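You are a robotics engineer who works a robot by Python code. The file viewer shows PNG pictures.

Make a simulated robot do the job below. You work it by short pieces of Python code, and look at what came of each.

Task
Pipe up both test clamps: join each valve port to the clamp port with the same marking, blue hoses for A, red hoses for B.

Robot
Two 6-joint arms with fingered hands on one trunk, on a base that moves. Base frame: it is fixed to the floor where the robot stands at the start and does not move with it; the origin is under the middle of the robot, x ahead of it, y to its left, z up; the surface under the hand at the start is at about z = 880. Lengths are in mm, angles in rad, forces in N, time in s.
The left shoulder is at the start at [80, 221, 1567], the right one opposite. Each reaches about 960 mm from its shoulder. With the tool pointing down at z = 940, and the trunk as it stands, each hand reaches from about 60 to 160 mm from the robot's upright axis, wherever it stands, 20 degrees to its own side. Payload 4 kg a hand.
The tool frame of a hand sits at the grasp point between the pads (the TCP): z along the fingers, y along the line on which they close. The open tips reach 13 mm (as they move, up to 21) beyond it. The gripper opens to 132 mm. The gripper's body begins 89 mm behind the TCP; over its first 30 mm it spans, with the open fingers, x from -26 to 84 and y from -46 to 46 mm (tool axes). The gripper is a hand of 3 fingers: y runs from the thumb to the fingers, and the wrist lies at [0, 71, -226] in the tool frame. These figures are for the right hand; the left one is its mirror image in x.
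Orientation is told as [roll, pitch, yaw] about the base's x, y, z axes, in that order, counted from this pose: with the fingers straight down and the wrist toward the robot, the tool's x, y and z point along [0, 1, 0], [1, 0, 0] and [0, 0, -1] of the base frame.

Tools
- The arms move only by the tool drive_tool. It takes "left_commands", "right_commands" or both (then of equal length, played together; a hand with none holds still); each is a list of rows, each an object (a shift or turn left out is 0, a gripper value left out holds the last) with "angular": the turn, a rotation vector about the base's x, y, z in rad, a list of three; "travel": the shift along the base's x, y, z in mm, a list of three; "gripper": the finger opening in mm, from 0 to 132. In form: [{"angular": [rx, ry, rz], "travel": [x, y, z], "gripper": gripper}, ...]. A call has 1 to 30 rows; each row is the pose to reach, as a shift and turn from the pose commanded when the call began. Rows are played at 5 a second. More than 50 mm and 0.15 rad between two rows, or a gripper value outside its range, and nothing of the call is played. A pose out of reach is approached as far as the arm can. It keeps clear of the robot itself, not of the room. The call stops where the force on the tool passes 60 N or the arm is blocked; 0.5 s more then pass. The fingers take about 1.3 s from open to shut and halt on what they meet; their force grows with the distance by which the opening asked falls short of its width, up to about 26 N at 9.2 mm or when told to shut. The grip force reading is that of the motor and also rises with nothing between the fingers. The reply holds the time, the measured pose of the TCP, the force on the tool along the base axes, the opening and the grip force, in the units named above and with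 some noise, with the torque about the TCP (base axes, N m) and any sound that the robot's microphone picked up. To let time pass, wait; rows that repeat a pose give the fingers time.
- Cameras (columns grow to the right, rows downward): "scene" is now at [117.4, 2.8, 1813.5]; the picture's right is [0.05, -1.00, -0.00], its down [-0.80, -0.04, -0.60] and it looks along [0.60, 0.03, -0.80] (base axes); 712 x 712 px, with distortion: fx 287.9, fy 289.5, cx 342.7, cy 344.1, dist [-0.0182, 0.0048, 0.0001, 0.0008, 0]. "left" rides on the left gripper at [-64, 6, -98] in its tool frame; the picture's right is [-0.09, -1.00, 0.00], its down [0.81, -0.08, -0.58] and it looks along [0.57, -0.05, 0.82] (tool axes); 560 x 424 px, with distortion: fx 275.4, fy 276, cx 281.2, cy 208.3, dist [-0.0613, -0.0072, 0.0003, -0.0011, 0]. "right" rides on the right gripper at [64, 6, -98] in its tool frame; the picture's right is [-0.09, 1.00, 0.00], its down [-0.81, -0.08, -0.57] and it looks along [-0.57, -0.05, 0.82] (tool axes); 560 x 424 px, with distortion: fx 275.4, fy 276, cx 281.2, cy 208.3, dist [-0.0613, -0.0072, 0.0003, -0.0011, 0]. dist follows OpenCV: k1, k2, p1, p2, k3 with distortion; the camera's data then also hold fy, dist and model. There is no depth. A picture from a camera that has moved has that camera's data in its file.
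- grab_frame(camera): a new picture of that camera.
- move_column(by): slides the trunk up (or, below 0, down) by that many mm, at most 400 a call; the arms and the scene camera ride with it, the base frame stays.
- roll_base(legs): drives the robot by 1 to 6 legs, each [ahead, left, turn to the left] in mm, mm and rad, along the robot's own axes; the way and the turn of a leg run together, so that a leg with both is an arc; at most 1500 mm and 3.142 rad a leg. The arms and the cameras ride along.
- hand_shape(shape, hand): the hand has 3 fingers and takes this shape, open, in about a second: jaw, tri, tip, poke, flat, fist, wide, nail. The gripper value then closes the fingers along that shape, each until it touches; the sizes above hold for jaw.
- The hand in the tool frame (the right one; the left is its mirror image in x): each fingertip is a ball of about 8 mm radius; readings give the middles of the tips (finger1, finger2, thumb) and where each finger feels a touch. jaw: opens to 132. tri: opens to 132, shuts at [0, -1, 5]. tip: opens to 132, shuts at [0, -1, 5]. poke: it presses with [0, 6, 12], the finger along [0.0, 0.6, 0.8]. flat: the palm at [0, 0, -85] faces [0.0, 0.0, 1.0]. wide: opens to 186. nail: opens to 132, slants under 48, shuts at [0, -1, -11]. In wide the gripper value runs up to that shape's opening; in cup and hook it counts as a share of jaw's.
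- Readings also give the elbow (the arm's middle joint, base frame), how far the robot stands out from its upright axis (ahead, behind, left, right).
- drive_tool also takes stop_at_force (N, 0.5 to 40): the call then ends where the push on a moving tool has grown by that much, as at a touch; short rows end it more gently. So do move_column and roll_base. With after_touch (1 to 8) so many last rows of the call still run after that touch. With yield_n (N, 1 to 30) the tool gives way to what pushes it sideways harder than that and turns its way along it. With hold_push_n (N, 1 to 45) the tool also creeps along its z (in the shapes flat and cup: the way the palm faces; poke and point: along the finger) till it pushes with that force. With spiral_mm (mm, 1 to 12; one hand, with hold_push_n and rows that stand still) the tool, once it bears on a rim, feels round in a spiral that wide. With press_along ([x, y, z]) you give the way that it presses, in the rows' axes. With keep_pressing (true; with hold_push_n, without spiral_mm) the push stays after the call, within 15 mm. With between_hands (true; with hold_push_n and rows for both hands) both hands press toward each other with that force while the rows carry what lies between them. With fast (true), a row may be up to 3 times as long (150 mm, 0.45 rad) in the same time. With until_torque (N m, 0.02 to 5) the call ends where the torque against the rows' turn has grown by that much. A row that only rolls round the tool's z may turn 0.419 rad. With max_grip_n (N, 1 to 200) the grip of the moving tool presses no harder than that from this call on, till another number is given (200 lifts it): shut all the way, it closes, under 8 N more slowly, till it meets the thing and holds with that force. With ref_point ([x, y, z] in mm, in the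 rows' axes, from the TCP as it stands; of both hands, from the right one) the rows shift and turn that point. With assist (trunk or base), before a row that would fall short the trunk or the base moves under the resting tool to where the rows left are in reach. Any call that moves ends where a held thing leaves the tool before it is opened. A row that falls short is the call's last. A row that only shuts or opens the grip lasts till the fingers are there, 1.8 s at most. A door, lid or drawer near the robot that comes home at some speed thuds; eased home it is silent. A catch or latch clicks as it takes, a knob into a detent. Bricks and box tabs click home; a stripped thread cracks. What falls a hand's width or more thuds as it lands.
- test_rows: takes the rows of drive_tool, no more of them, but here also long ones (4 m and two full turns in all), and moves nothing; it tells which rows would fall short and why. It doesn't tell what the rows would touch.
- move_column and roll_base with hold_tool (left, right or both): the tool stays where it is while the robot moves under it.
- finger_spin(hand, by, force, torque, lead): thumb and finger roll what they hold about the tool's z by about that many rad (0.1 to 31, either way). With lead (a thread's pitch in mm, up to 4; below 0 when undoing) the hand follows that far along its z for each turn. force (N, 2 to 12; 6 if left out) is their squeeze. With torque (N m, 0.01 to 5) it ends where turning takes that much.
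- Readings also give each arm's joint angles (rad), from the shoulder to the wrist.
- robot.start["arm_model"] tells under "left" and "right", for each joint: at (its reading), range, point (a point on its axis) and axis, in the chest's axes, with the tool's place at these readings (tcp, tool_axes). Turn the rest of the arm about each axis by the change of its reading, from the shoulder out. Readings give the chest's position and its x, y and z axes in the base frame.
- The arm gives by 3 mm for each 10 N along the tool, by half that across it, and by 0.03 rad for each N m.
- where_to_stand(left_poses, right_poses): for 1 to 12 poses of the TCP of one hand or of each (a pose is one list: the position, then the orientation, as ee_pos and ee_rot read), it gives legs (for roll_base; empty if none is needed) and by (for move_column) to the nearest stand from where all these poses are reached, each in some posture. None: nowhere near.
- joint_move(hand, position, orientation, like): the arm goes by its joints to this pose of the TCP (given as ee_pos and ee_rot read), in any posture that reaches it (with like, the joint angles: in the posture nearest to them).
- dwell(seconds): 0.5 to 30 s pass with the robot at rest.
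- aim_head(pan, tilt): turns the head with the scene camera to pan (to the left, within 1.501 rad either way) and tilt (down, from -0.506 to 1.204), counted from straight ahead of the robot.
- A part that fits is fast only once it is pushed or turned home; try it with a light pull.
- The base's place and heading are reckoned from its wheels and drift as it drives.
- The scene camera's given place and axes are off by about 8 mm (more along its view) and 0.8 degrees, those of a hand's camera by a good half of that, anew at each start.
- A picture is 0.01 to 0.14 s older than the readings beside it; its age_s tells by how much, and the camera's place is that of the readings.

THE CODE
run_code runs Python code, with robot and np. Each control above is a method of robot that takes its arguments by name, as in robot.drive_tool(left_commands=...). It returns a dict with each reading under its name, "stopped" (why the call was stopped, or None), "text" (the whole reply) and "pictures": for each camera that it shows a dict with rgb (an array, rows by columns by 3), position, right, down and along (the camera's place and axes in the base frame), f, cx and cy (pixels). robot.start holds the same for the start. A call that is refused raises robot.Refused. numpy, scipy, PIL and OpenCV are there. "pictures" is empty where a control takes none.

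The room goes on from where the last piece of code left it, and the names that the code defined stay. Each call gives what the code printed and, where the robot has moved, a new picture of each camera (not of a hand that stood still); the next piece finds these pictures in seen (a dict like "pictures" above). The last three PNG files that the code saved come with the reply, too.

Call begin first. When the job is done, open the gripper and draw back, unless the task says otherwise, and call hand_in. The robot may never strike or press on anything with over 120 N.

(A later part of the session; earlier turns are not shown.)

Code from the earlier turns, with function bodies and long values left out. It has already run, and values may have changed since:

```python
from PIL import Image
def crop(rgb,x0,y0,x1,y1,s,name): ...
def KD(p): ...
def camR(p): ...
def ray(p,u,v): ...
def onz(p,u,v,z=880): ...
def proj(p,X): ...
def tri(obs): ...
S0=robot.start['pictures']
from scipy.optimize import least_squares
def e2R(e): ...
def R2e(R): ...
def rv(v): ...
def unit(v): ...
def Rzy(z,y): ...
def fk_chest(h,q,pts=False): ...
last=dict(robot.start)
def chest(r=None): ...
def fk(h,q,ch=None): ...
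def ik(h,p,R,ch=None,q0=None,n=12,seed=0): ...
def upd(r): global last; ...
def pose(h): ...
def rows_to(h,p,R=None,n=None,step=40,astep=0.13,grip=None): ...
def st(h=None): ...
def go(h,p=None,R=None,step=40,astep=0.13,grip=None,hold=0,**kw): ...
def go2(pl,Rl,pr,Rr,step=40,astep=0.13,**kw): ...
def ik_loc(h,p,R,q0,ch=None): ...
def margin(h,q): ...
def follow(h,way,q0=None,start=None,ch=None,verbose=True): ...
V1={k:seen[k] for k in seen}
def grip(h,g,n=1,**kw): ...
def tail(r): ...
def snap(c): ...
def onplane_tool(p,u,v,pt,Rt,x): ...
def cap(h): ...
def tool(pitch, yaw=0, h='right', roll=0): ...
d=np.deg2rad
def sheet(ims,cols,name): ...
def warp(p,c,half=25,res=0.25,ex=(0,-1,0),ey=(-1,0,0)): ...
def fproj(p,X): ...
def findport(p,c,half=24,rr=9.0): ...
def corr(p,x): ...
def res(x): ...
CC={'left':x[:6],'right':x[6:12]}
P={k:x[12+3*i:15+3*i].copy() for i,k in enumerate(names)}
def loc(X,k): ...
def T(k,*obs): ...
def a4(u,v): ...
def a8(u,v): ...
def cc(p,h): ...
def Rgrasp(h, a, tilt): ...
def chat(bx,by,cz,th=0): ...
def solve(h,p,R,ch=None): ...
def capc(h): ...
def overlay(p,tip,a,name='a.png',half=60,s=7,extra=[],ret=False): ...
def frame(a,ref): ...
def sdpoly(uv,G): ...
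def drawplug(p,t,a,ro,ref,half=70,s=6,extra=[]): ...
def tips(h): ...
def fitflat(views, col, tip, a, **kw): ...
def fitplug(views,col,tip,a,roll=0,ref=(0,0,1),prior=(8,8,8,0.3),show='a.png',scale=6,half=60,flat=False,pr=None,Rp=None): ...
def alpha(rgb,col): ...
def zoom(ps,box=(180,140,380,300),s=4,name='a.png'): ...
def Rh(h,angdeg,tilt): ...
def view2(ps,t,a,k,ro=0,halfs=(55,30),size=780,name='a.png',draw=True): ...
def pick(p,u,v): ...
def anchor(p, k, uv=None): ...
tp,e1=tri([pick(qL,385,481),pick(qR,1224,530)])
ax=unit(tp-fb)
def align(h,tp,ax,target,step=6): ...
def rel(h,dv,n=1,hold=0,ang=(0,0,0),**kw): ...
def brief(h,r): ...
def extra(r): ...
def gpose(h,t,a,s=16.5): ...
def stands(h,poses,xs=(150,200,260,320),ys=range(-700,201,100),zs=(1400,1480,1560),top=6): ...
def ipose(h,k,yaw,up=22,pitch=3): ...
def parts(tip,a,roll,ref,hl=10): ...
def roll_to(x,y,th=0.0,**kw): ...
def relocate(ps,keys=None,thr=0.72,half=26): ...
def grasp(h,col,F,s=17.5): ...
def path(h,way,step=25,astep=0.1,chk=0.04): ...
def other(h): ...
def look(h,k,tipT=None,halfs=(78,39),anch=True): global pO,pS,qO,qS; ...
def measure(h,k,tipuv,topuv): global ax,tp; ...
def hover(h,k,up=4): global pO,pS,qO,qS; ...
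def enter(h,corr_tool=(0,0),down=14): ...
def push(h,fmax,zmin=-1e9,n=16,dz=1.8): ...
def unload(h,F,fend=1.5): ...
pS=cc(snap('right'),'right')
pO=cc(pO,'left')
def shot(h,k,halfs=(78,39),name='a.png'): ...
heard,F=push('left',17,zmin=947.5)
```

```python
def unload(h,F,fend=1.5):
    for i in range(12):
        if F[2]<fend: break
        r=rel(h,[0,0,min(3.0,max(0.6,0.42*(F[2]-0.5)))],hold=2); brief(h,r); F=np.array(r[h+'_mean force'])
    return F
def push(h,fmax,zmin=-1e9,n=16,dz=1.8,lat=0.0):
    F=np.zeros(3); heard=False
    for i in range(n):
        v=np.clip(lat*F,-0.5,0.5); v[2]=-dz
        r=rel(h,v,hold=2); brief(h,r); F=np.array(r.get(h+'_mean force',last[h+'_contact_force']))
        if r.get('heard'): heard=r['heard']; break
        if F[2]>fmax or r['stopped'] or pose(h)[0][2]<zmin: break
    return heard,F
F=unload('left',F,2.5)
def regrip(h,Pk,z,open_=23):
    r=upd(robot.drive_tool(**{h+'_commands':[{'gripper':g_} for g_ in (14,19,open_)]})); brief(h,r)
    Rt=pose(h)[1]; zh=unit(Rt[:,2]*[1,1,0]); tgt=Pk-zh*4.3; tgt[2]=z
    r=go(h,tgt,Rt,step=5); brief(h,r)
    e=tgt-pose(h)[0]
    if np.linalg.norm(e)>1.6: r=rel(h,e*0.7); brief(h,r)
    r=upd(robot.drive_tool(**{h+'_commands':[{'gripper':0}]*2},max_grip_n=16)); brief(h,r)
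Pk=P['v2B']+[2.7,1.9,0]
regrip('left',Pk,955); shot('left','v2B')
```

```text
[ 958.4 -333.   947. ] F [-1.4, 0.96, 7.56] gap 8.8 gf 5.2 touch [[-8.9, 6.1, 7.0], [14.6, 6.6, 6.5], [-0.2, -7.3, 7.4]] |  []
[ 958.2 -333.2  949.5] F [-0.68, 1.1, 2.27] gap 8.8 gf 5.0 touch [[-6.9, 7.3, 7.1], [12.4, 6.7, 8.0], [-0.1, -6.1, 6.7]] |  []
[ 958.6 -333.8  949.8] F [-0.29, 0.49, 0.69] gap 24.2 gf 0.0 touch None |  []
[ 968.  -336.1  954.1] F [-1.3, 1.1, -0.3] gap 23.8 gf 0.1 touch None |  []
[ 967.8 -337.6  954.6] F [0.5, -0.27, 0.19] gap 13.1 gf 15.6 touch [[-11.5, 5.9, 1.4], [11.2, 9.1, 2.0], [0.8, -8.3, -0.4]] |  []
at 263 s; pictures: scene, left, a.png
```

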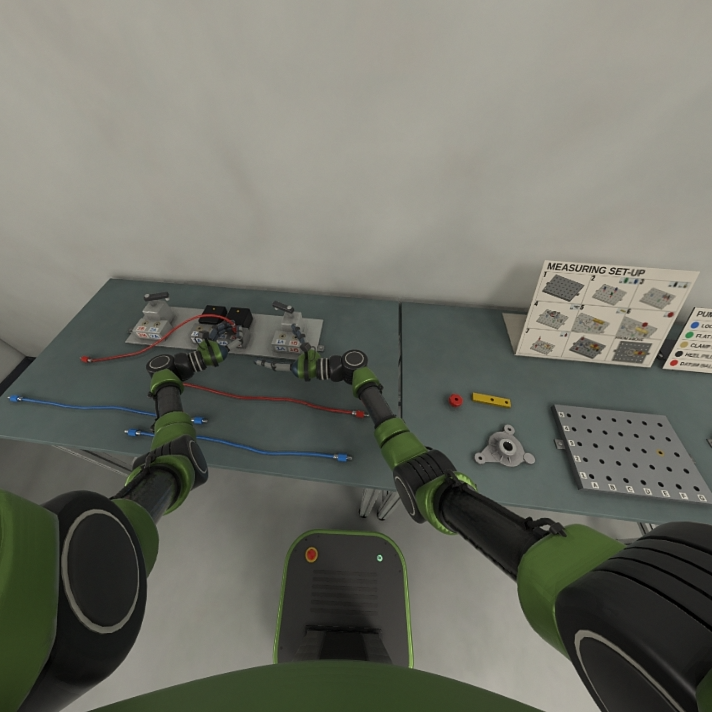

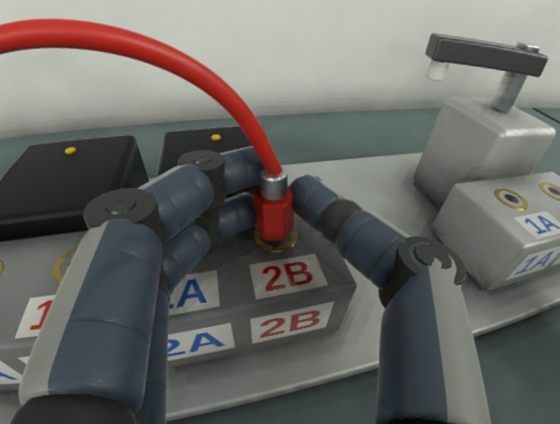

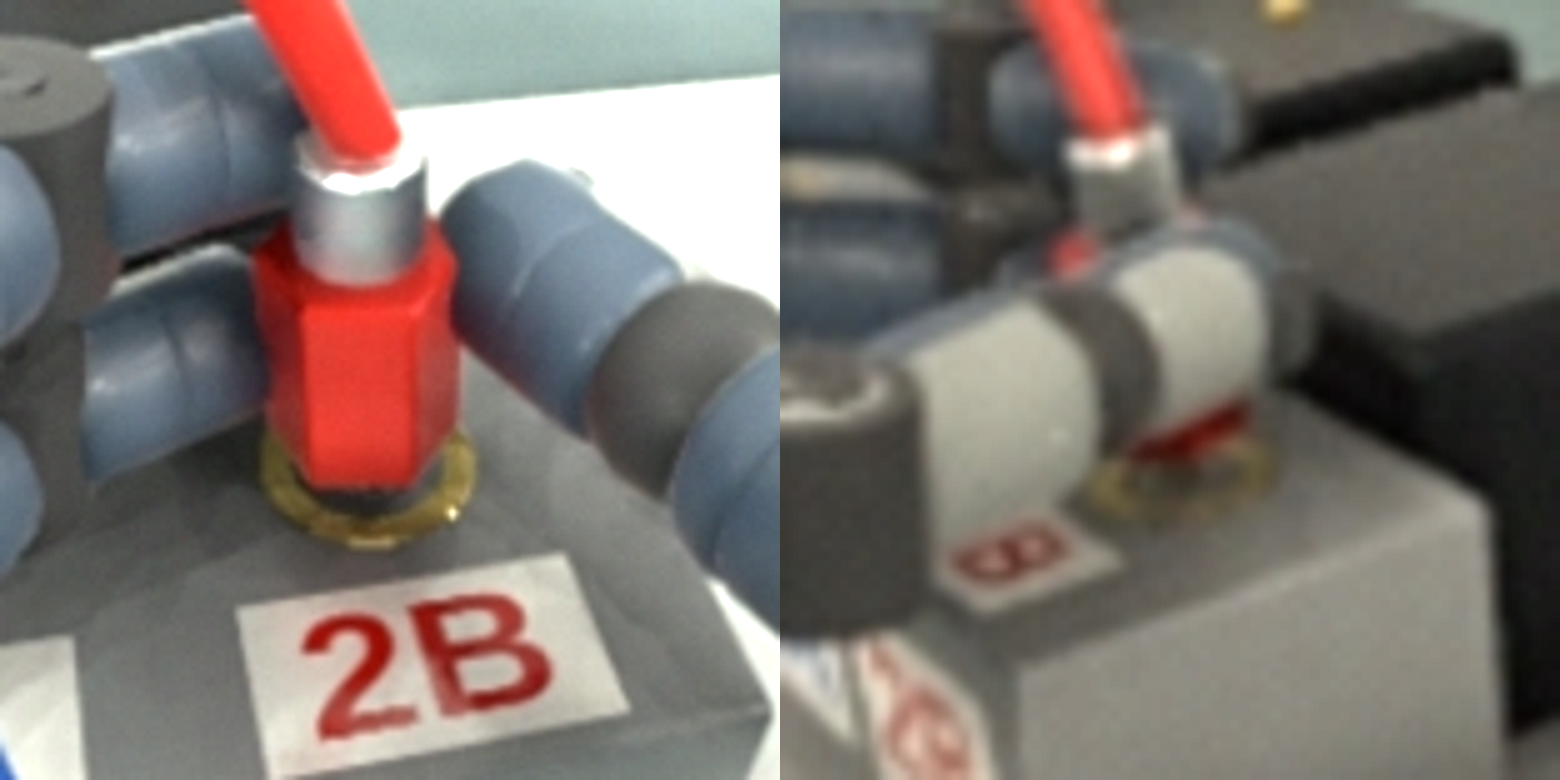

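```python
Rt=pose('left')[1]; zh=unit(Rt[:,2]*[1,1,0])
regrip('left',Pk-zh*3.5,955,open_=22)
heard,F=push('left',22,zmin=946); print(heard); shot('left','v2B')
```

```text
[ 967.7 -336.4  954.3] F [0.95, -1.35, 0.13] gap 21.5 gf 0.1 touch None |  []
[ 965.2 -336.8  955.8] F [-0.8, 0.0, -0.4] gap 22.8 gf 0.0 touch None |  []
[ 964.9 -337.4  954.4] F [-0.16, -0.01, -0.08] gap 15.0 gf 16.4 touch [[-12.4, 6.6, 3.1], [11.3, 9.1, 5.1], [0.2, -8.5, 2.9]] |  []
[ 965.  -337.1  954.1] F [0.6, -1.29, 2.09] gap 15.1 gf 16.0 touch [[-12.7, 6.7, 2.2], [10.7, 9.3, 4.8], [0.0, -8.3, 2.5]] |  []
[ 965.7 -336.6  954.7] F [1.06, -1.72, 5.97] gap 15.1 gf 16.1 touch [[-11.2, 7.8, 3.3], [10.7, 8.6, 4.9], [0.4, -8.6, 3.4]] |  []
[ 966.1 -336.2  954.6] F [-0.4, -2.16, 8.04] gap 15.1 gf 16.4 touch [[-11.9, 7.1, 2.4], [11.0, 8.4, 4.9], [0.8, -9.0, 3.0]] |  []
[ 965.9 -336.3  954.2] F [0.0, -1.48, 11.06] gap 15.1 gf 15.7 touch [[-12.1, 6.6, 3.2], [11.3, 8.6, 4.3], [0.9, -9.7, 2.9]] |  []
[ 965.4 -336.3  953.6] F [-0.03, -1.41, 13.64] gap 15.1 gf 16.1 touch [[-12.4, 7.7, 2.5], [11.4, 9.7, 5.6], [1.3, -9.4, 2.8]] |  []
[ 965.8 -336.7  949.3] F [-0.27, -1.97, 13.85] gap 15.1 gf 16.2 touch [[-11.9, 7.1, 3.0], [10.6, 9.4, 4.8], [-0.2, -9.2, 3.4]] |  [('heard', 'snap')]
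snap
at 272 s; pictures: scene, left, a.png
```

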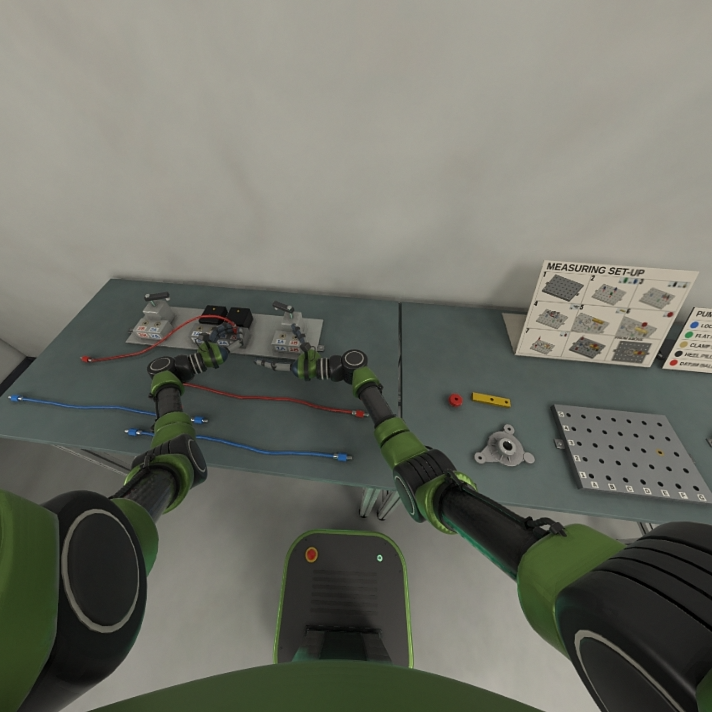

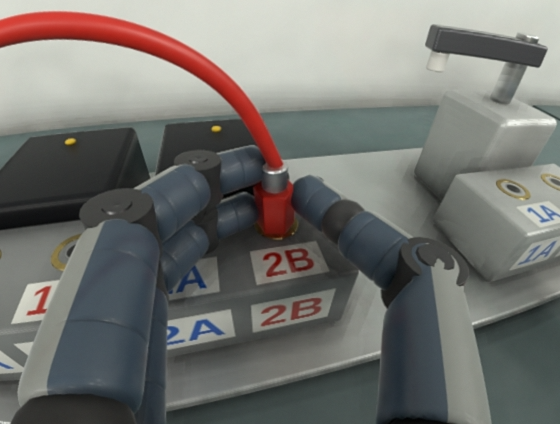

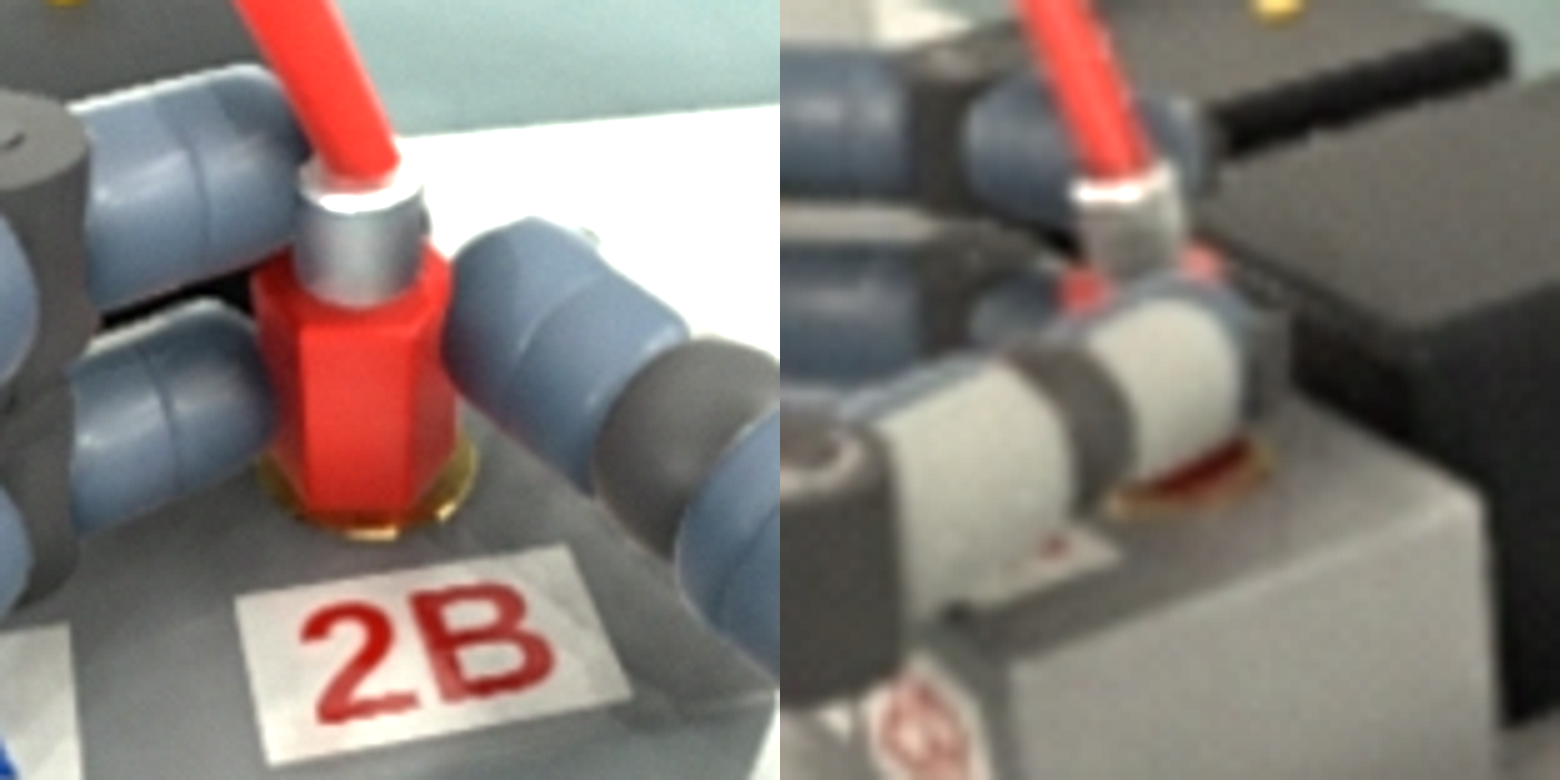

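```python
heard,F=push('left',24,zmin=946,n=6); print(heard); shot('left','v2B',name='b.png')
F=unload('left',F,3.0)
def release(h,back=70,open_=30):
    r=upd(robot.drive_tool(**{h+'_commands':[{'gripper':g_} for g_ in (18,23,open_)]})); brief(h,r)
    Rt=pose(h)[1]; zh=unit(Rt[:,2]*[1,1,0])
    r=rel(h,[0,0,4]); r=rel(h,-zh*back,n=int(back/14)+1); brief(h,r)
release('left',45); shot('left','v2B',halfs=(48,30))
```

```text
[ 966.  -336.6  948.8] F [-0.94, -2.66, 12.91] gap 15.1 gf 15.6 touch [[-12.3, 6.8, 3.0], [10.5, 8.7, 5.3], [1.2, -9.2, 3.6]] |  []
[ 967.2 -336.9  948.6] F [-0.34, -2.19, 16.24] gap 14.4 gf 16.1 touch [[-12.4, 6.4, 3.1], [11.9, 9.3, 4.9], [0.9, -8.8, 2.7]] |  []
[ 966.6 -336.3  948.2] F [-1.42, -2.84, 18.02] gap 14.5 gf 15.9 touch [[-12.4, 6.1, 3.0], [13.4, 9.6, 5.0], [-0.1, -9.2, 3.3]] |  []
[ 966.7 -336.5  948. ] F [-0.68, -2.98, 20.3] gap 15.2 gf 16.1 touch [[-12.3, 5.3, 3.1], [12.6, 9.9, 5.4], [0.1, -9.1, 3.4]] |  []
[ 965.6 -338.   947.1] F [-1.23, -2.48, 23.14] gap 15.3 gf 16.0 touch [[-11.9, 7.4, 3.3], [14.2, 11.3, 4.1], [-0.3, -9.2, 3.0]] |  []
[ 965.7 -338.   946.8] F [-1.68, -3.33, 25.61] gap 15.3 gf 16.5 touch [[-11.9, 6.4, 2.7], [13.9, 10.9, 5.0], [0.6, -9.2, 3.0]] |  []
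False
[ 965.7 -337.9  947. ] F [-1.82, -3.8, 22.64] gap 15.4 gf 16.2 touch [[-12.5, 6.8, 3.9], [13.8, 10.4, 5.3], [-1.1, -8.4, 2.8]] |  []
[ 965.7 -337.9  947.3] F [-1.0, -3.52, 16.87] gap 15.4 gf 15.6 touch [[-12.2, 6.5, 2.4], [14.2, 9.7, 4.8], [-0.1, -9.2, 2.4]] |  []
[ 965.7 -337.9  947.5] F [-0.05, -3.45, 11.86] gap 15.4 gf 16.0 touch [[-11.7, 6.2, 2.8], [12.0, 9.7, 4.5], [0.5, -9.2, 3.0]] |  []
[ 966.2 -336.6  946.7] F [0.69, -3.56, 5.48] gap 15.3 gf 16.5 touch [[-11.9, 6.2, 2.9], [13.5, 10.7, 4.4], [0.0, -8.8, 3.2]] |  []
[ 966.2 -336.5  946.9] F [0.48, -2.63, 1.83] gap 15.3 gf 16.2 touch [[-12.2, 6.0, 2.2], [12.0, 9.0, 4.6], [0.0, -8.9, 2.8]] |  []
[ 965.  -335.9  947.9] F [0.02, -0.87, 1.29] gap 30.9 gf 0.0 touch [None, [17.9, 25.7, 6.3], None] |  []
[ 922.7 -322.7  950.6] F [0.1, -0.2, 0.3] gap 29.4 gf 0.0 touch None |  []
at 284 s; pictures: scene, left, b.png, a.png
```

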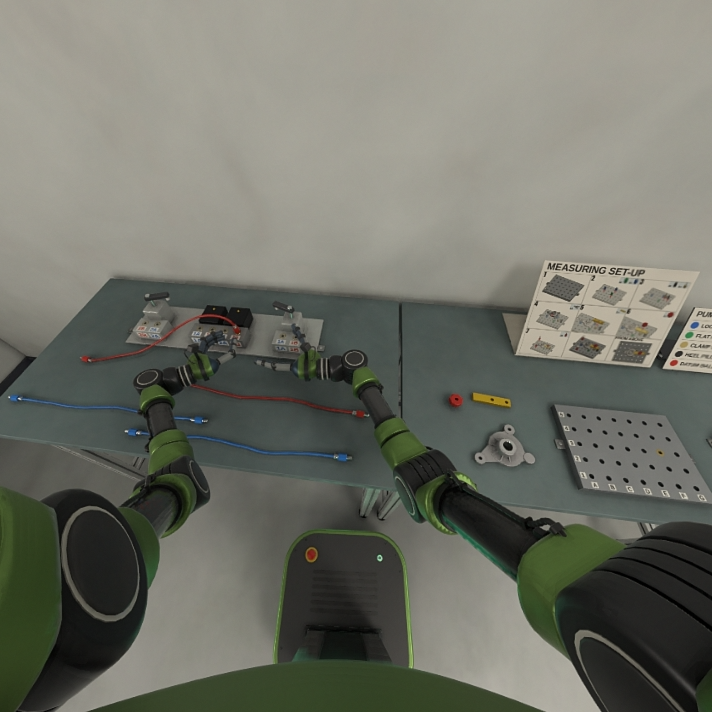

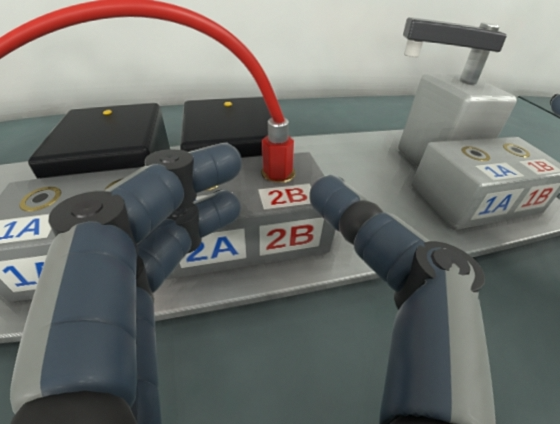

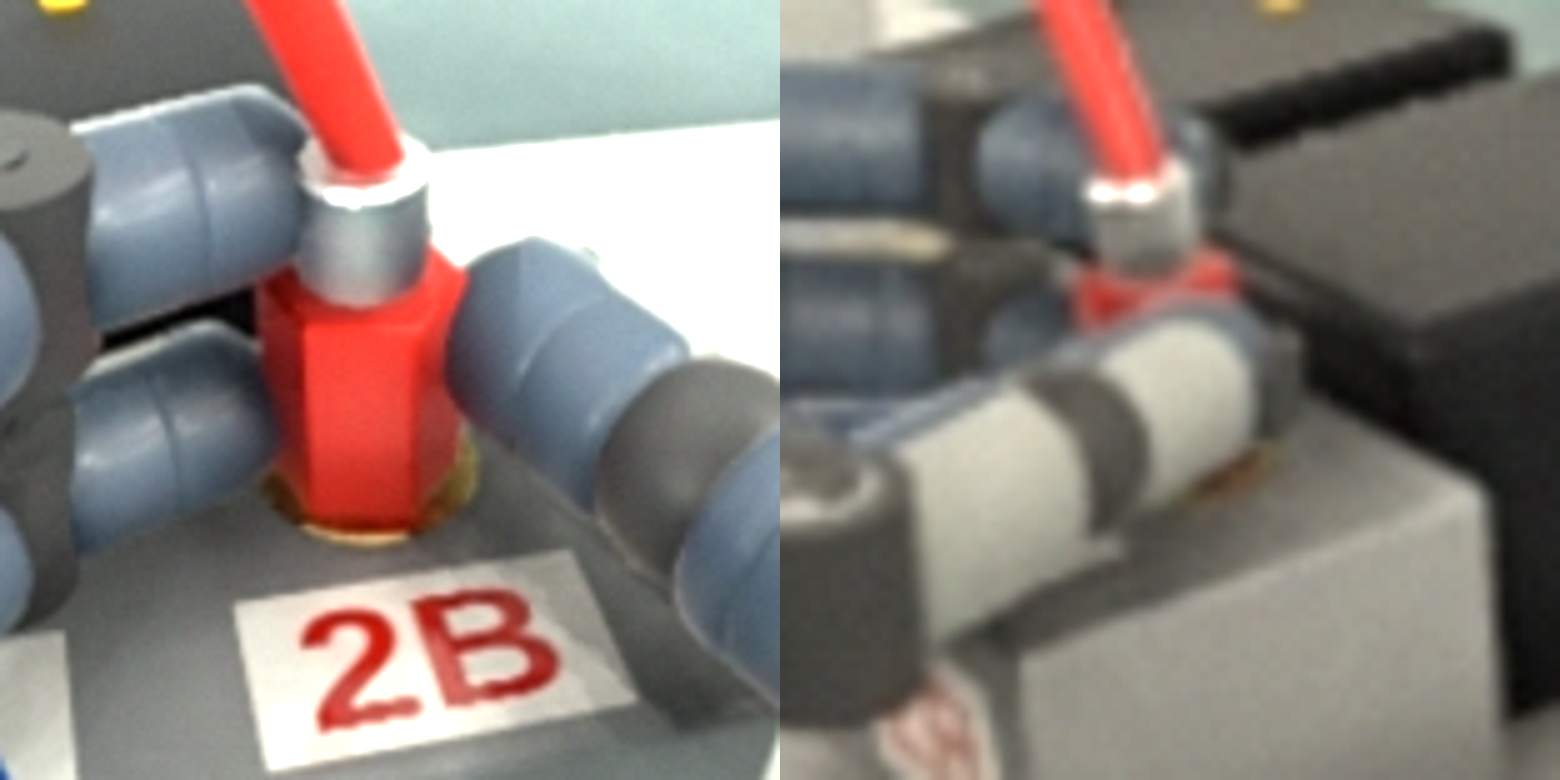

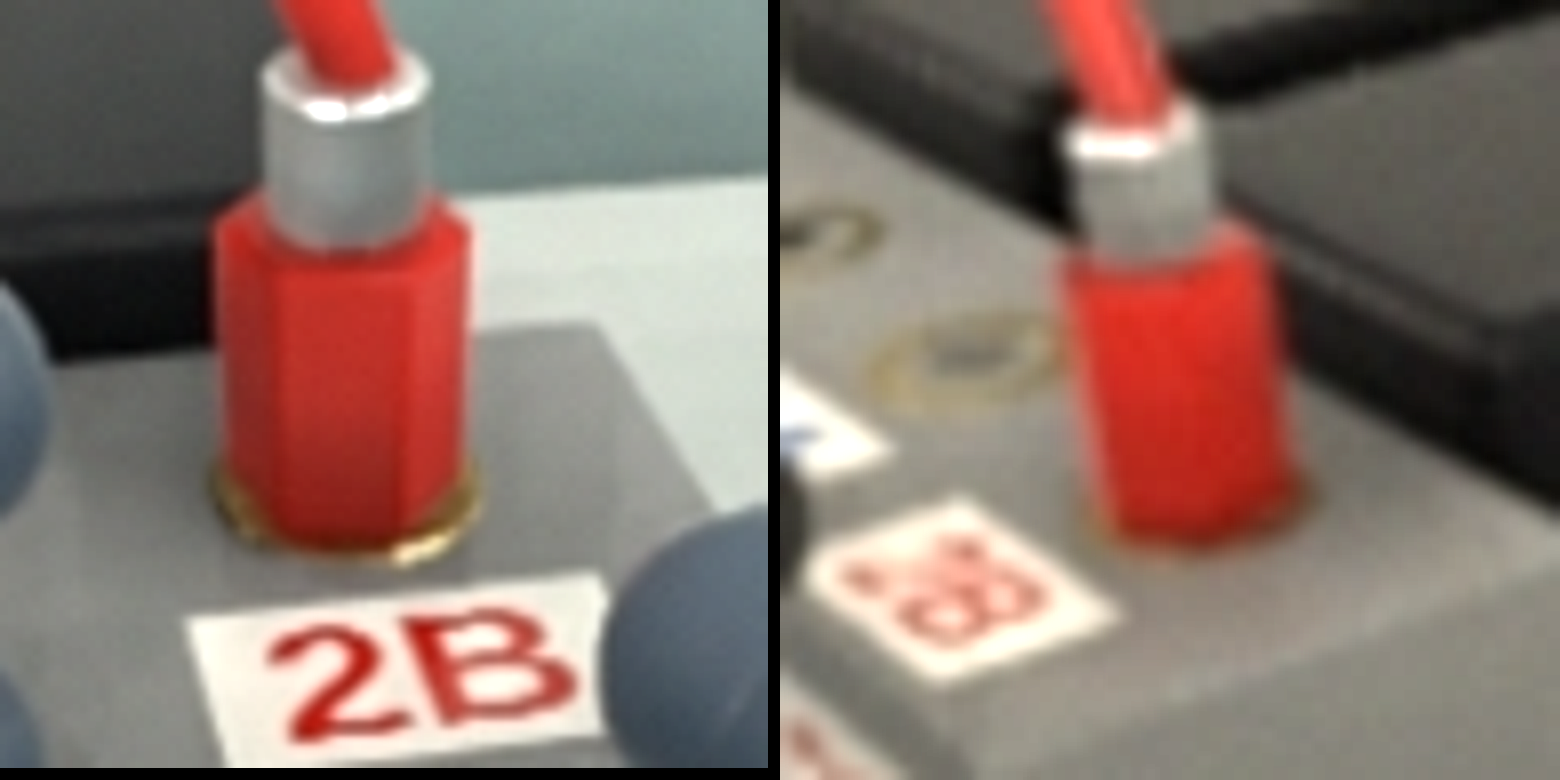

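```python
r=path('left',[([850,-300,965],tool(d(10),d(-15),'left')),([770,-330,1040],tool(d(40),d(5),'left'))],step=35)
r=path('right',[([800,-800,1050],tool(d(20),d(35))),([770,-900,1060],tool(d(25),d(20)))],step=40,astep=0.13)
ps=snap('scene'); crop(ps['rgb'],0,280,330,450,4.5,'a.png')
```

```text
left [ 850. -300.  965.] q [ 0.776  0.211  0.     1.359  1.433 -1.751  0.087] margin 0.26 err 0.0 maxstep 0.16
left [ 770. -330. 1040.] q [ 0.696  0.001  0.     2.159  1.072 -1.758  1.068] margin 0.25 err 0.0 maxstep 0.21
[ 771.1 -328.6 1040.2] F [-1.0, -0.5, 0.4] gap 29.2 gf 0.1 touch None |  []
right [ 800. -800. 1050.] q [ 0.124 -0.082  0.     2.061  1.283 -1.572  0.654] margin 0.44 err 0.0 maxstep 0.21
right [ 770. -900. 1060.] q [ 0.35  -0.192  0.     2.252  1.219 -1.612  0.798] margin 0.31 err 0.0 maxstep 0.08
[ 771.  -898.7 1059. ] F [0.1, 0.0, 0.1] gap 132.4 gf 0.1 touch None |  []
at 291 s; pictures: scene, right, left, a.png
```

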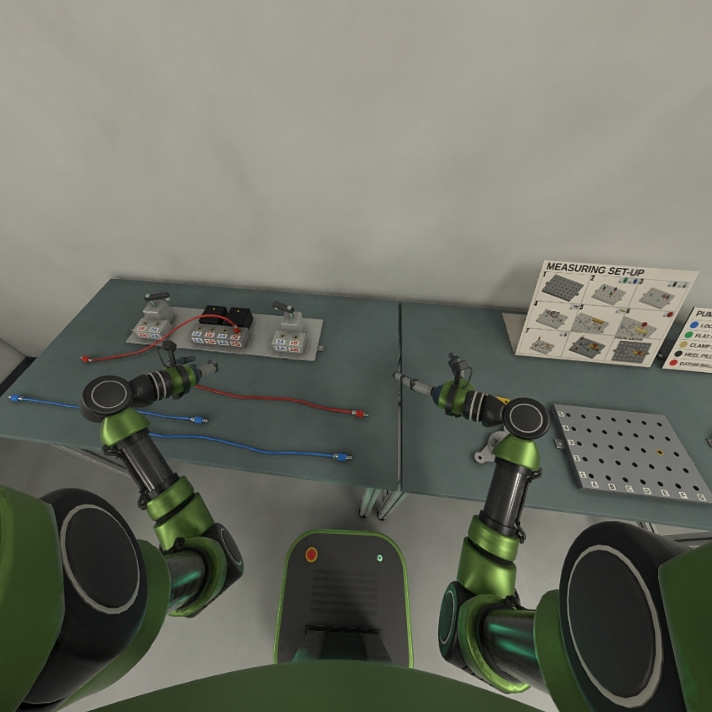

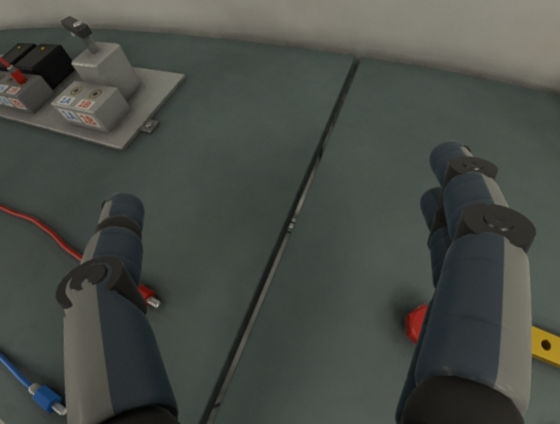

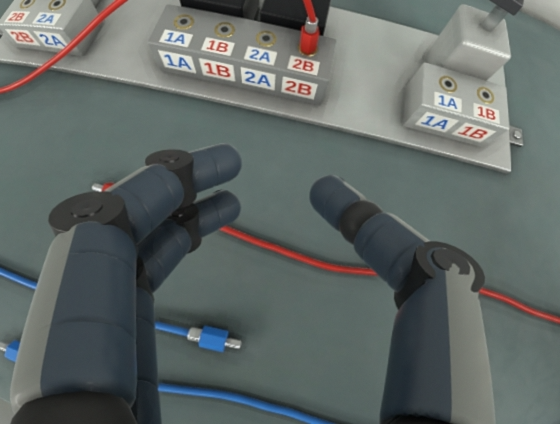

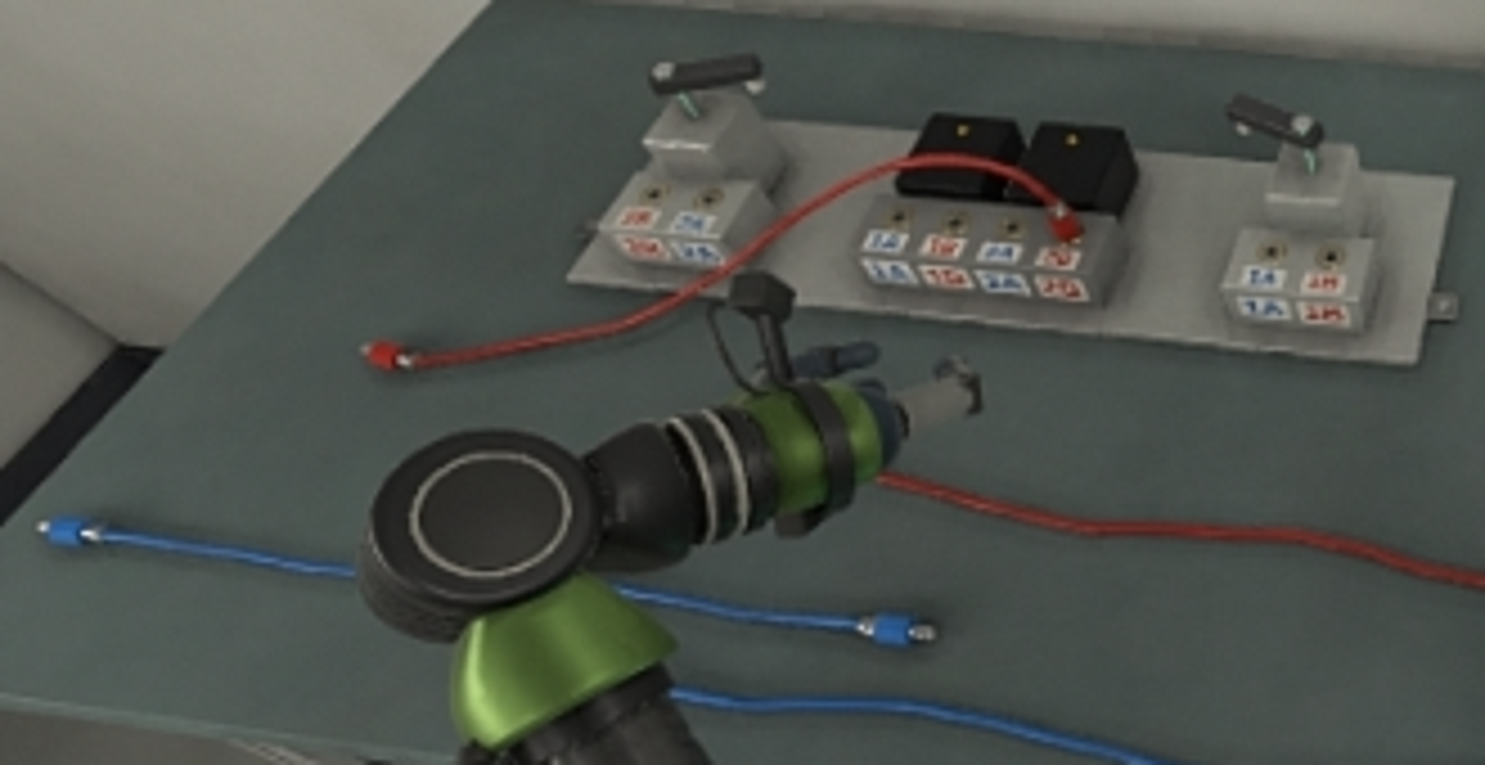

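```python
sp={'c2B':(653,193),'c2A':(709,198),'v1A':(897,217),'v1B':(954,222),'v2A':(1012,227),'c1A':(1270,251),'c1B':(1331,256)}
def f(x):
    q=corr(ps,x); return np.r_[np.concatenate([(fproj(q,P[k])[0]-(np.array(v)/4.5+[0,280]-.5))/0.4 for k,v in sp.items()]),x/np.array([8,8,10,14,14,14])]
CC['scene']=least_squares(f,np.zeros(6)).x; print(CC['scene'],f(CC['scene'])[:14]*0.4)
qs=cc(ps,'scene')
def sz(u,v,z=887.7,s=4.5,o=(0,280)): return onz(qs,o[0]+u/s-.5,o[1]+v/s-.5,z)
t_,r_=sz(362,348),sz(413,362); print(t_,r_,np.degrees(np.arctan2(*(t_-r_)[1::-1])))
print('B1 right',sz(935,633),sz(860,627),'B1 left',sz(40,526),sz(103,537))
aa=unit(t_-r_)
_=stands('left',[gpose('left',t_,aa),ipose('left','c2B',-10,0)],xs=(240,280,320),ys=range(-300,301,75),zs=(1440,1480,1520,1560,1585))
_=stands('right',[gpose('right',t_,aa)],xs=(200,260,320),ys=range(100,701,100),zs=(1400,1500))
```

```text
[ 3.314 -3.587  0.534 11.465  4.781 11.655] [ 0.102  0.087 -0.332  0.078  0.299 -0.187  0.114 -0.123 -0.129 -0.051  0.134  0.02  -0.162  0.145]
[871.644 173.427 887.7  ] [861.263 127.962 887.7  ] 77.13773371489305
B1 right [ 677.209 -323.161  887.7  ] [ 678.784 -274.583  887.7  ] B1 left [721.315 303.944 887.7  ] [715.514 255.218 887.7  ]
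left (np.float64(0.14), 320, -225, 1560) [array([ 0.24,  0.59,  0.64, -0.31, -1.86, -0.46]), array([ 0.26,  0.27,  0.64,  1.81, -1.2 , -0.65])]
left (np.float64(0.12), 280, -225, 1520) [array([ 0.23,  0.72,  0.53, -0.3 , -1.89, -0.45]), array([ 0.24,  0.3 ,  0.76,  1.77, -1.15, -0.51])]
left (np.float64(0.12), 320, -150, 1585) [array([ 0.11,  0.59,  0.56, -0.22, -1.81, -0.31]), array([ 0.07,  0.37,  0.37,  2.03, -1.13, -0.89])]
left (np.float64(0.09), 280, 75, 1520) [array([-0.29,  0.82,  0.34,  0.04, -1.86,  0.06]), array([-0.45,  0.48,  0.46,  2.46, -0.71, -1.  ])]
left (np.float64(0.09), 320, -300, 1520) [array([ 0.37,  0.62,  0.71, -0.39, -1.92, -0.62]), array([ 0.44,  0.25,  0.83,  1.65, -1.32, -0.46])]
left (np.float64(0.07), 280, -300, 1480) [array([ 0.35,  0.75,  0.59, -0.38, -1.93, -0.6 ]), array([ 0.4 ,  0.29,  0.9 ,  1.64, -1.28, -0.34])]
right (np.float64(0.82), 320, 100, 1500) [array([-0.62,  0.28,  1.3 , -0.55, -1.15, -2.18])]
right (np.float64(0.8), 260, 100, 1500) [array([-0.55,  0.44,  1.07, -0.55, -1.04, -2.2 ])]
right (np.float64(0.65), 200, 100, 1400) [array([-0.5 ,  0.6 ,  1.1 , -0.47, -1.19, -2.36])]
right (np.float64(0.64), 260, 100, 1400) [array([-0.55,  0.44,  1.37, -0.48, -1.3 , -2.36])]
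right (np.float64(0.61), 320, 100, 1400) [array([-0.62,  0.3 ,  1.58, -0.51, -1.39, -2.33])]
right (np.float64(0.61), 320, 200, 1500) [array([-0.43,  0.14,  1.5 , -0.45, -1.1 , -2.39])]
at 291 s; pictures: none, as the robot has not moved
```

```python
g,Rg=gpose('left',t_,aa)
for bx,by,cz in [(320,-225,1560),(330,-200,1550),(340,-200,1560),(320,-150,1540),(300,-180,1540),(340,-120,1560)]:
    ch=chat(bx,by,cz); s=''
    for h,(p,R) in [('left',(g,Rg)),('left',(g+[0,0,35],Rg)),('left',ipose('left','c2B',-10,-14)),('right',([870,-150,1000],tool(d(8),d(45)))),('right',([880,-170,1000],tool(d(5),d(50))))]:
        q=solve(h,p,R,ch); s+=' | None' if q is None else ' | el %.2f q5 %.2f'%(q[3],q[5])
    print(bx,by,cz,s)
```

```text
320 -225 1560  | el 0.64 q5 -1.86 | el 0.86 q5 -2.01 | el 0.45 q5 -1.23 | el 1.13 q5 -1.23 | el 0.97 q5 -1.41
330 -200 1550  | el 0.84 q5 -1.97 | el 1.01 q5 -2.09 | el 0.70 q5 -1.16 | el 1.23 q5 -1.29 | el 1.08 q5 -1.47
340 -200 1560  | el 0.85 q5 -1.95 | el 1.02 q5 -2.08 | el 0.66 q5 -1.17 | el 1.21 q5 -1.29 | el 1.07 q5 -1.47
320 -150 1540  | el 0.88 q5 -2.03 | el 1.04 q5 -2.15 | el 0.78 q5 -1.04 | el 1.26 q5 -1.43 | el 1.10 q5 -1.59
300 -180 1540  | el 0.69 q5 -1.94 | el 0.89 q5 -2.08 | el 0.63 q5 -1.11 | el 1.18 q5 -1.36 | el 1.02 q5 -1.52
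340 -120 1560  | el 0.91 q5 -2.01 | el 1.08 q5 -2.14 | el 0.71 q5 -1.00 | el 1.23 q5 -1.51 | el 1.06 q5 -1.66
at 291 s; pictures: none, as the robot has not moved
```

```python
ang=np.degrees(np.arctan2(aa[1],aa[0]))
def evalstand(h,bx,by,cz,poses):
    ch=chat(bx,by,cz); out=[]
    for hh,(p,R) in poses:
        q=solve(hh,np.array(p,float),R,ch)
        if q is None: return None
        out.append(q)
    return out
poses=[('left',(g,Rg)),('left',(g+[0,0,20],Rg)),('left',(g+[0,-15,55],Rh('left',ang+30,-15))),('left',ipose('left','c2B',-10,-14))]
res_=[]
for bx in (260,290,320,345):
    for by in range(-350,251,50):
        for cz in (1470,1500,1530,1560,1585):
            o=evalstand('left',bx,by,cz,poses)
            if o: res_.append((round(min(min(margin('left',q),q[3]-0.25) for q in o),2),bx,by,cz,[(round(q[3],2),round(q[4],2),round(q[5],2)) for q in o]))
res_.sort(key=lambda x:-x[0])
for x in res_[:10]: print(str(x).replace('np.float64',''))
```

```text
((-0.03), 320, -350, 1530, [((0.29), (-0.42), (-1.69)), ((0.57), (-0.43), (-1.84)), ((0.51), (0.01), (-2.04)), ((0.32), (1.64), (-1.43))])
((-0.08), 320, 0, 1560, [((0.72), (-0.04), (-1.96)), ((0.84), (-0.04), (-2.05)), ((1.12), (0.47), (-2.09)), ((0.33), (2.42), (-0.91))])
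((-0.08), 320, 100, 1530, [((0.69), (0.09), (-2.0)), ((0.81), (0.09), (-2.09)), ((1.16), (0.59), (-2.06)), ((0.34), (2.65), (-0.76))])
((-0.08), 345, 50, 1560, [((0.82), (0.04), (-2.0)), ((0.93), (0.04), (-2.08)), ((1.22), (0.54), (-2.07)), ((0.41), (2.57), (-0.82))])
((-0.1), 290, 100, 1500, [((0.61), (0.08), (-2.02)), ((0.74), (0.08), (-2.11)), ((1.11), (0.6), (-2.09)), ((0.52), (2.51), (-0.65))])
((-0.11), 260, 100, 1470, [((0.45), (0.06), (-1.99)), ((0.61), (0.07), (-2.1)), ((1.04), (0.6), (-2.12)), ((0.59), (2.38), (-0.59))])
((-0.11), 320, -250, 1560, [((0.57), (-0.33), (-1.82)), ((0.73), (-0.34), (-1.92)), ((0.81), (0.13), (-2.12)), ((0.32), (1.82), (-1.29))])
((-0.11), 345, -100, 1585, [((0.81), (-0.16), (-1.93)), ((0.92), (-0.17), (-2.01)), ((1.11), (0.33), (-2.12)), ((0.39), (2.17), (-1.07))])
((-0.12), 290, 0, 1530, [((0.65), (-0.04), (-1.99)), ((0.78), (-0.04), (-2.08)), ((1.07), (0.48), (-2.13)), ((0.54), (2.29), (-0.81))])
((-0.12), 320, -50, 1560, [((0.77), (-0.1), (-1.98)), ((0.88), (-0.1), (-2.06)), ((1.12), (0.41), (-2.13)), ((0.51), (2.24), (-0.92))])
at 291 s; pictures: none, as the robot has not moved
```

```python
q0=cc(S0['scene'],'scene'); q1=cc(V1['scene'],'scene')
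print('corner',onz(q1,157,354,0),'wall base',onz(q1,92,470,0),'side table corner',onz(q1,83,456,880),onz(q1,0,445,880),onz(q1,45,505,880),'leg',onz(q1,185,508,0))
r=upd(robot.aim_head(pan=1.3,tilt=0.65)); pp=snap('scene'); Image.fromarray(pp['rgb']).save('a.png')
r=upd(robot.aim_head(pan=0.05,tilt=0.92))
```

```text
corner [1375.697 1512.353   -0.   ] wall base [ 514.394 1540.686    0.   ] side table corner [362.967 847.181 880.   ] [ 386.1   1145.906  880.   ] [222.862 877.948 880.   ] leg [340.413 898.787   0.   ]
at 294 s; pictures: scene, a.png
```

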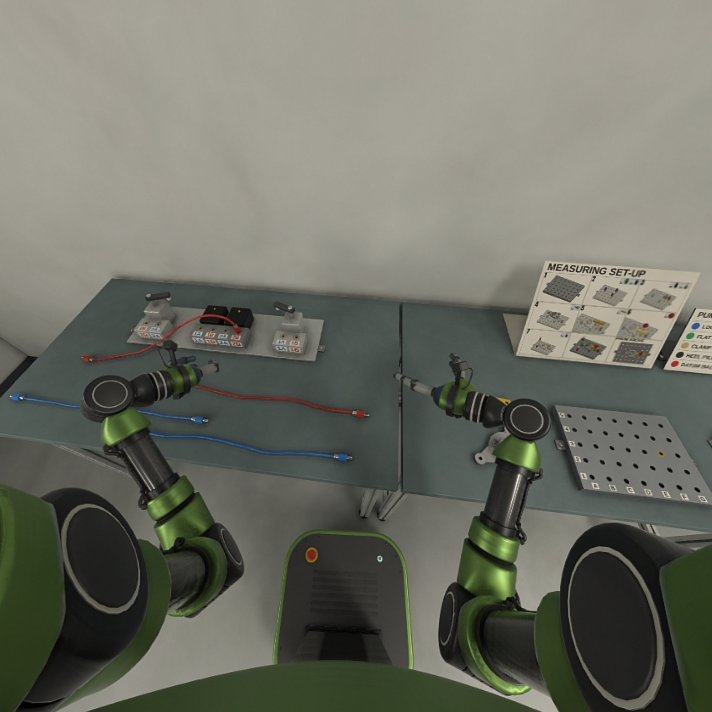

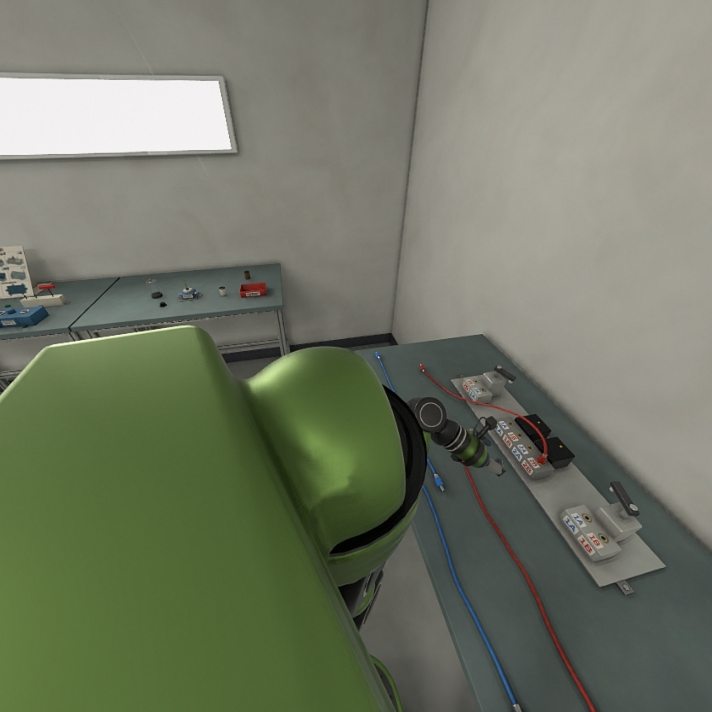

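```python
poses=[('left',(g,Rg)),('left',(g+[0,0,22],Rg)),('left',(g+[10,0,30],Rh('left',ang+25,-3))),('left',(g+[10,-20,55],Rh('left',ang+55,-15))),('left',(g+[0,-60,90],Rh('left',ang+85,-50)))]
res_=[]
for bx in (260,290,320,345):
    for by in range(-250,301,50):
        for cz in (1500,1530,1560,1585):
            o=evalstand('left',bx,by,cz,poses)
            if o: res_.append((round(min(min(margin('left',q),(q[3]-0.2)*0.5) for q in o),2),bx,by,cz,[(round(q[3],2),round(q[4],2),round(q[5],2)) for q in o]))
res_.sort(key=lambda x:-x[0])
for x in res_[:12]: print(str(x).replace('np.float64',''))
```

```text
((0.07), 345, 100, 1585, [((0.45), (0.09), (-1.79)), ((0.67), (0.1), (-1.93)), ((0.78), (0.37), (-1.9)), ((1.21), (0.7), (-1.71)), ((1.59), (0.97), (-0.82))])
((0.06), 320, 0, 1585, [((0.49), (-0.03), (-1.82)), ((0.7), (-0.04), (-1.95)), ((0.73), (0.25), (-1.93)), ((1.15), (0.65), (-1.83)), ((1.58), (1.05), (-1.09))])
((0.05), 320, 100, 1560, [((0.38), (0.08), (-1.81)), ((0.63), (0.09), (-1.96)), ((0.74), (0.37), (-1.93)), ((1.2), (0.71), (-1.76)), ((1.62), (0.93), (-0.89))])
((0.04), 290, -100, 1560, [((0.46), (-0.16), (-1.83)), ((0.67), (-0.16), (-1.96)), ((0.63), (0.13), (-1.97)), ((1.06), (0.58), (-1.96)), ((1.57), (1.05), (-1.38))])
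((0.04), 290, -50, 1560, [((0.43), (-0.1), (-1.83)), ((0.66), (-0.1), (-1.97)), ((0.65), (0.19), (-1.96)), ((1.1), (0.62), (-1.91)), ((1.59), (1.04), (-1.26))])
((0.04), 320, -150, 1585, [((0.56), (-0.22), (-1.81)), ((0.74), (-0.23), (-1.93)), ((0.67), (0.06), (-1.95)), ((1.05), (0.52), (-1.97)), ((1.52), (1.06), (-1.48))])
((0.04), 320, -100, 1585, [((0.59), (-0.16), (-1.85)), ((0.76), (-0.16), (-1.96)), ((0.73), (0.13), (-1.97)), ((1.11), (0.57), (-1.94)), ((1.56), (1.07), (-1.36))])
((0.04), 320, -50, 1585, [((0.57), (-0.1), (-1.85)), ((0.75), (-0.1), (-1.96)), ((0.75), (0.19), (-1.96)), ((1.15), (0.61), (-1.89)), ((1.58), (1.06), (-1.23))])
((0.04), 345, 150, 1560, [((0.46), (0.15), (-1.83)), ((0.67), (0.16), (-1.97)), ((0.8), (0.43), (-1.92)), ((1.24), (0.73), (-1.69)), ((1.62), (0.84), (-0.76))])
((0.02), 290, -150, 1560, [((0.41), (-0.21), (-1.79)), ((0.64), (-0.22), (-1.94)), ((0.55), (0.07), (-1.94)), ((1.0), (0.53), (-1.99)), ((1.52), (1.06), (-1.49))])
((0.02), 320, -200, 1585, [((0.45), (-0.27), (-1.75)), ((0.67), (-0.28), (-1.88)), ((0.55), (0.0), (-1.9)), ((0.96), (0.46), (-1.98)), ((1.45), (1.05), (-1.59))])
((0.02), 345, 50, 1585, [((0.65), (0.03), (-1.89)), ((0.8), (0.04), (-1.99)), ((0.86), (0.32), (-1.96)), ((1.25), (0.68), (-1.79)), ((1.63), (1.02), (-0.95))])
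at 294 s; pictures: none, as the robot has not moved
```

```python
r=path('left',[([790,-560,1070],tool(d(35),d(0),'left'))],step=40)
print(last['stands out'],last['left_elbow'],last['right_elbow'])
roll_to(250,330)
ps=snap('scene'); crop(ps['rgb'],0,300,560,712,2.5,'a.png')
```

```text
left [ 790. -560. 1070.] q [ 0.027 -0.158  0.     2.367  0.75  -1.348  1.339] margin 0.20 err 0.0 maxstep 0.16
[ 789.6 -559.3 1067.5] F [-0.5, -0.1, 0.3] gap 29.2 gf 0.0 touch None |  []
[561.0, 290.0, 294.0, 381.0] [301.8, -499.5, 1025.8] [301.1, -928.7, 1027.6]
base [256.4, 343.3, 0.006]
at 303 s; pictures: scene, right, left, a.png
```

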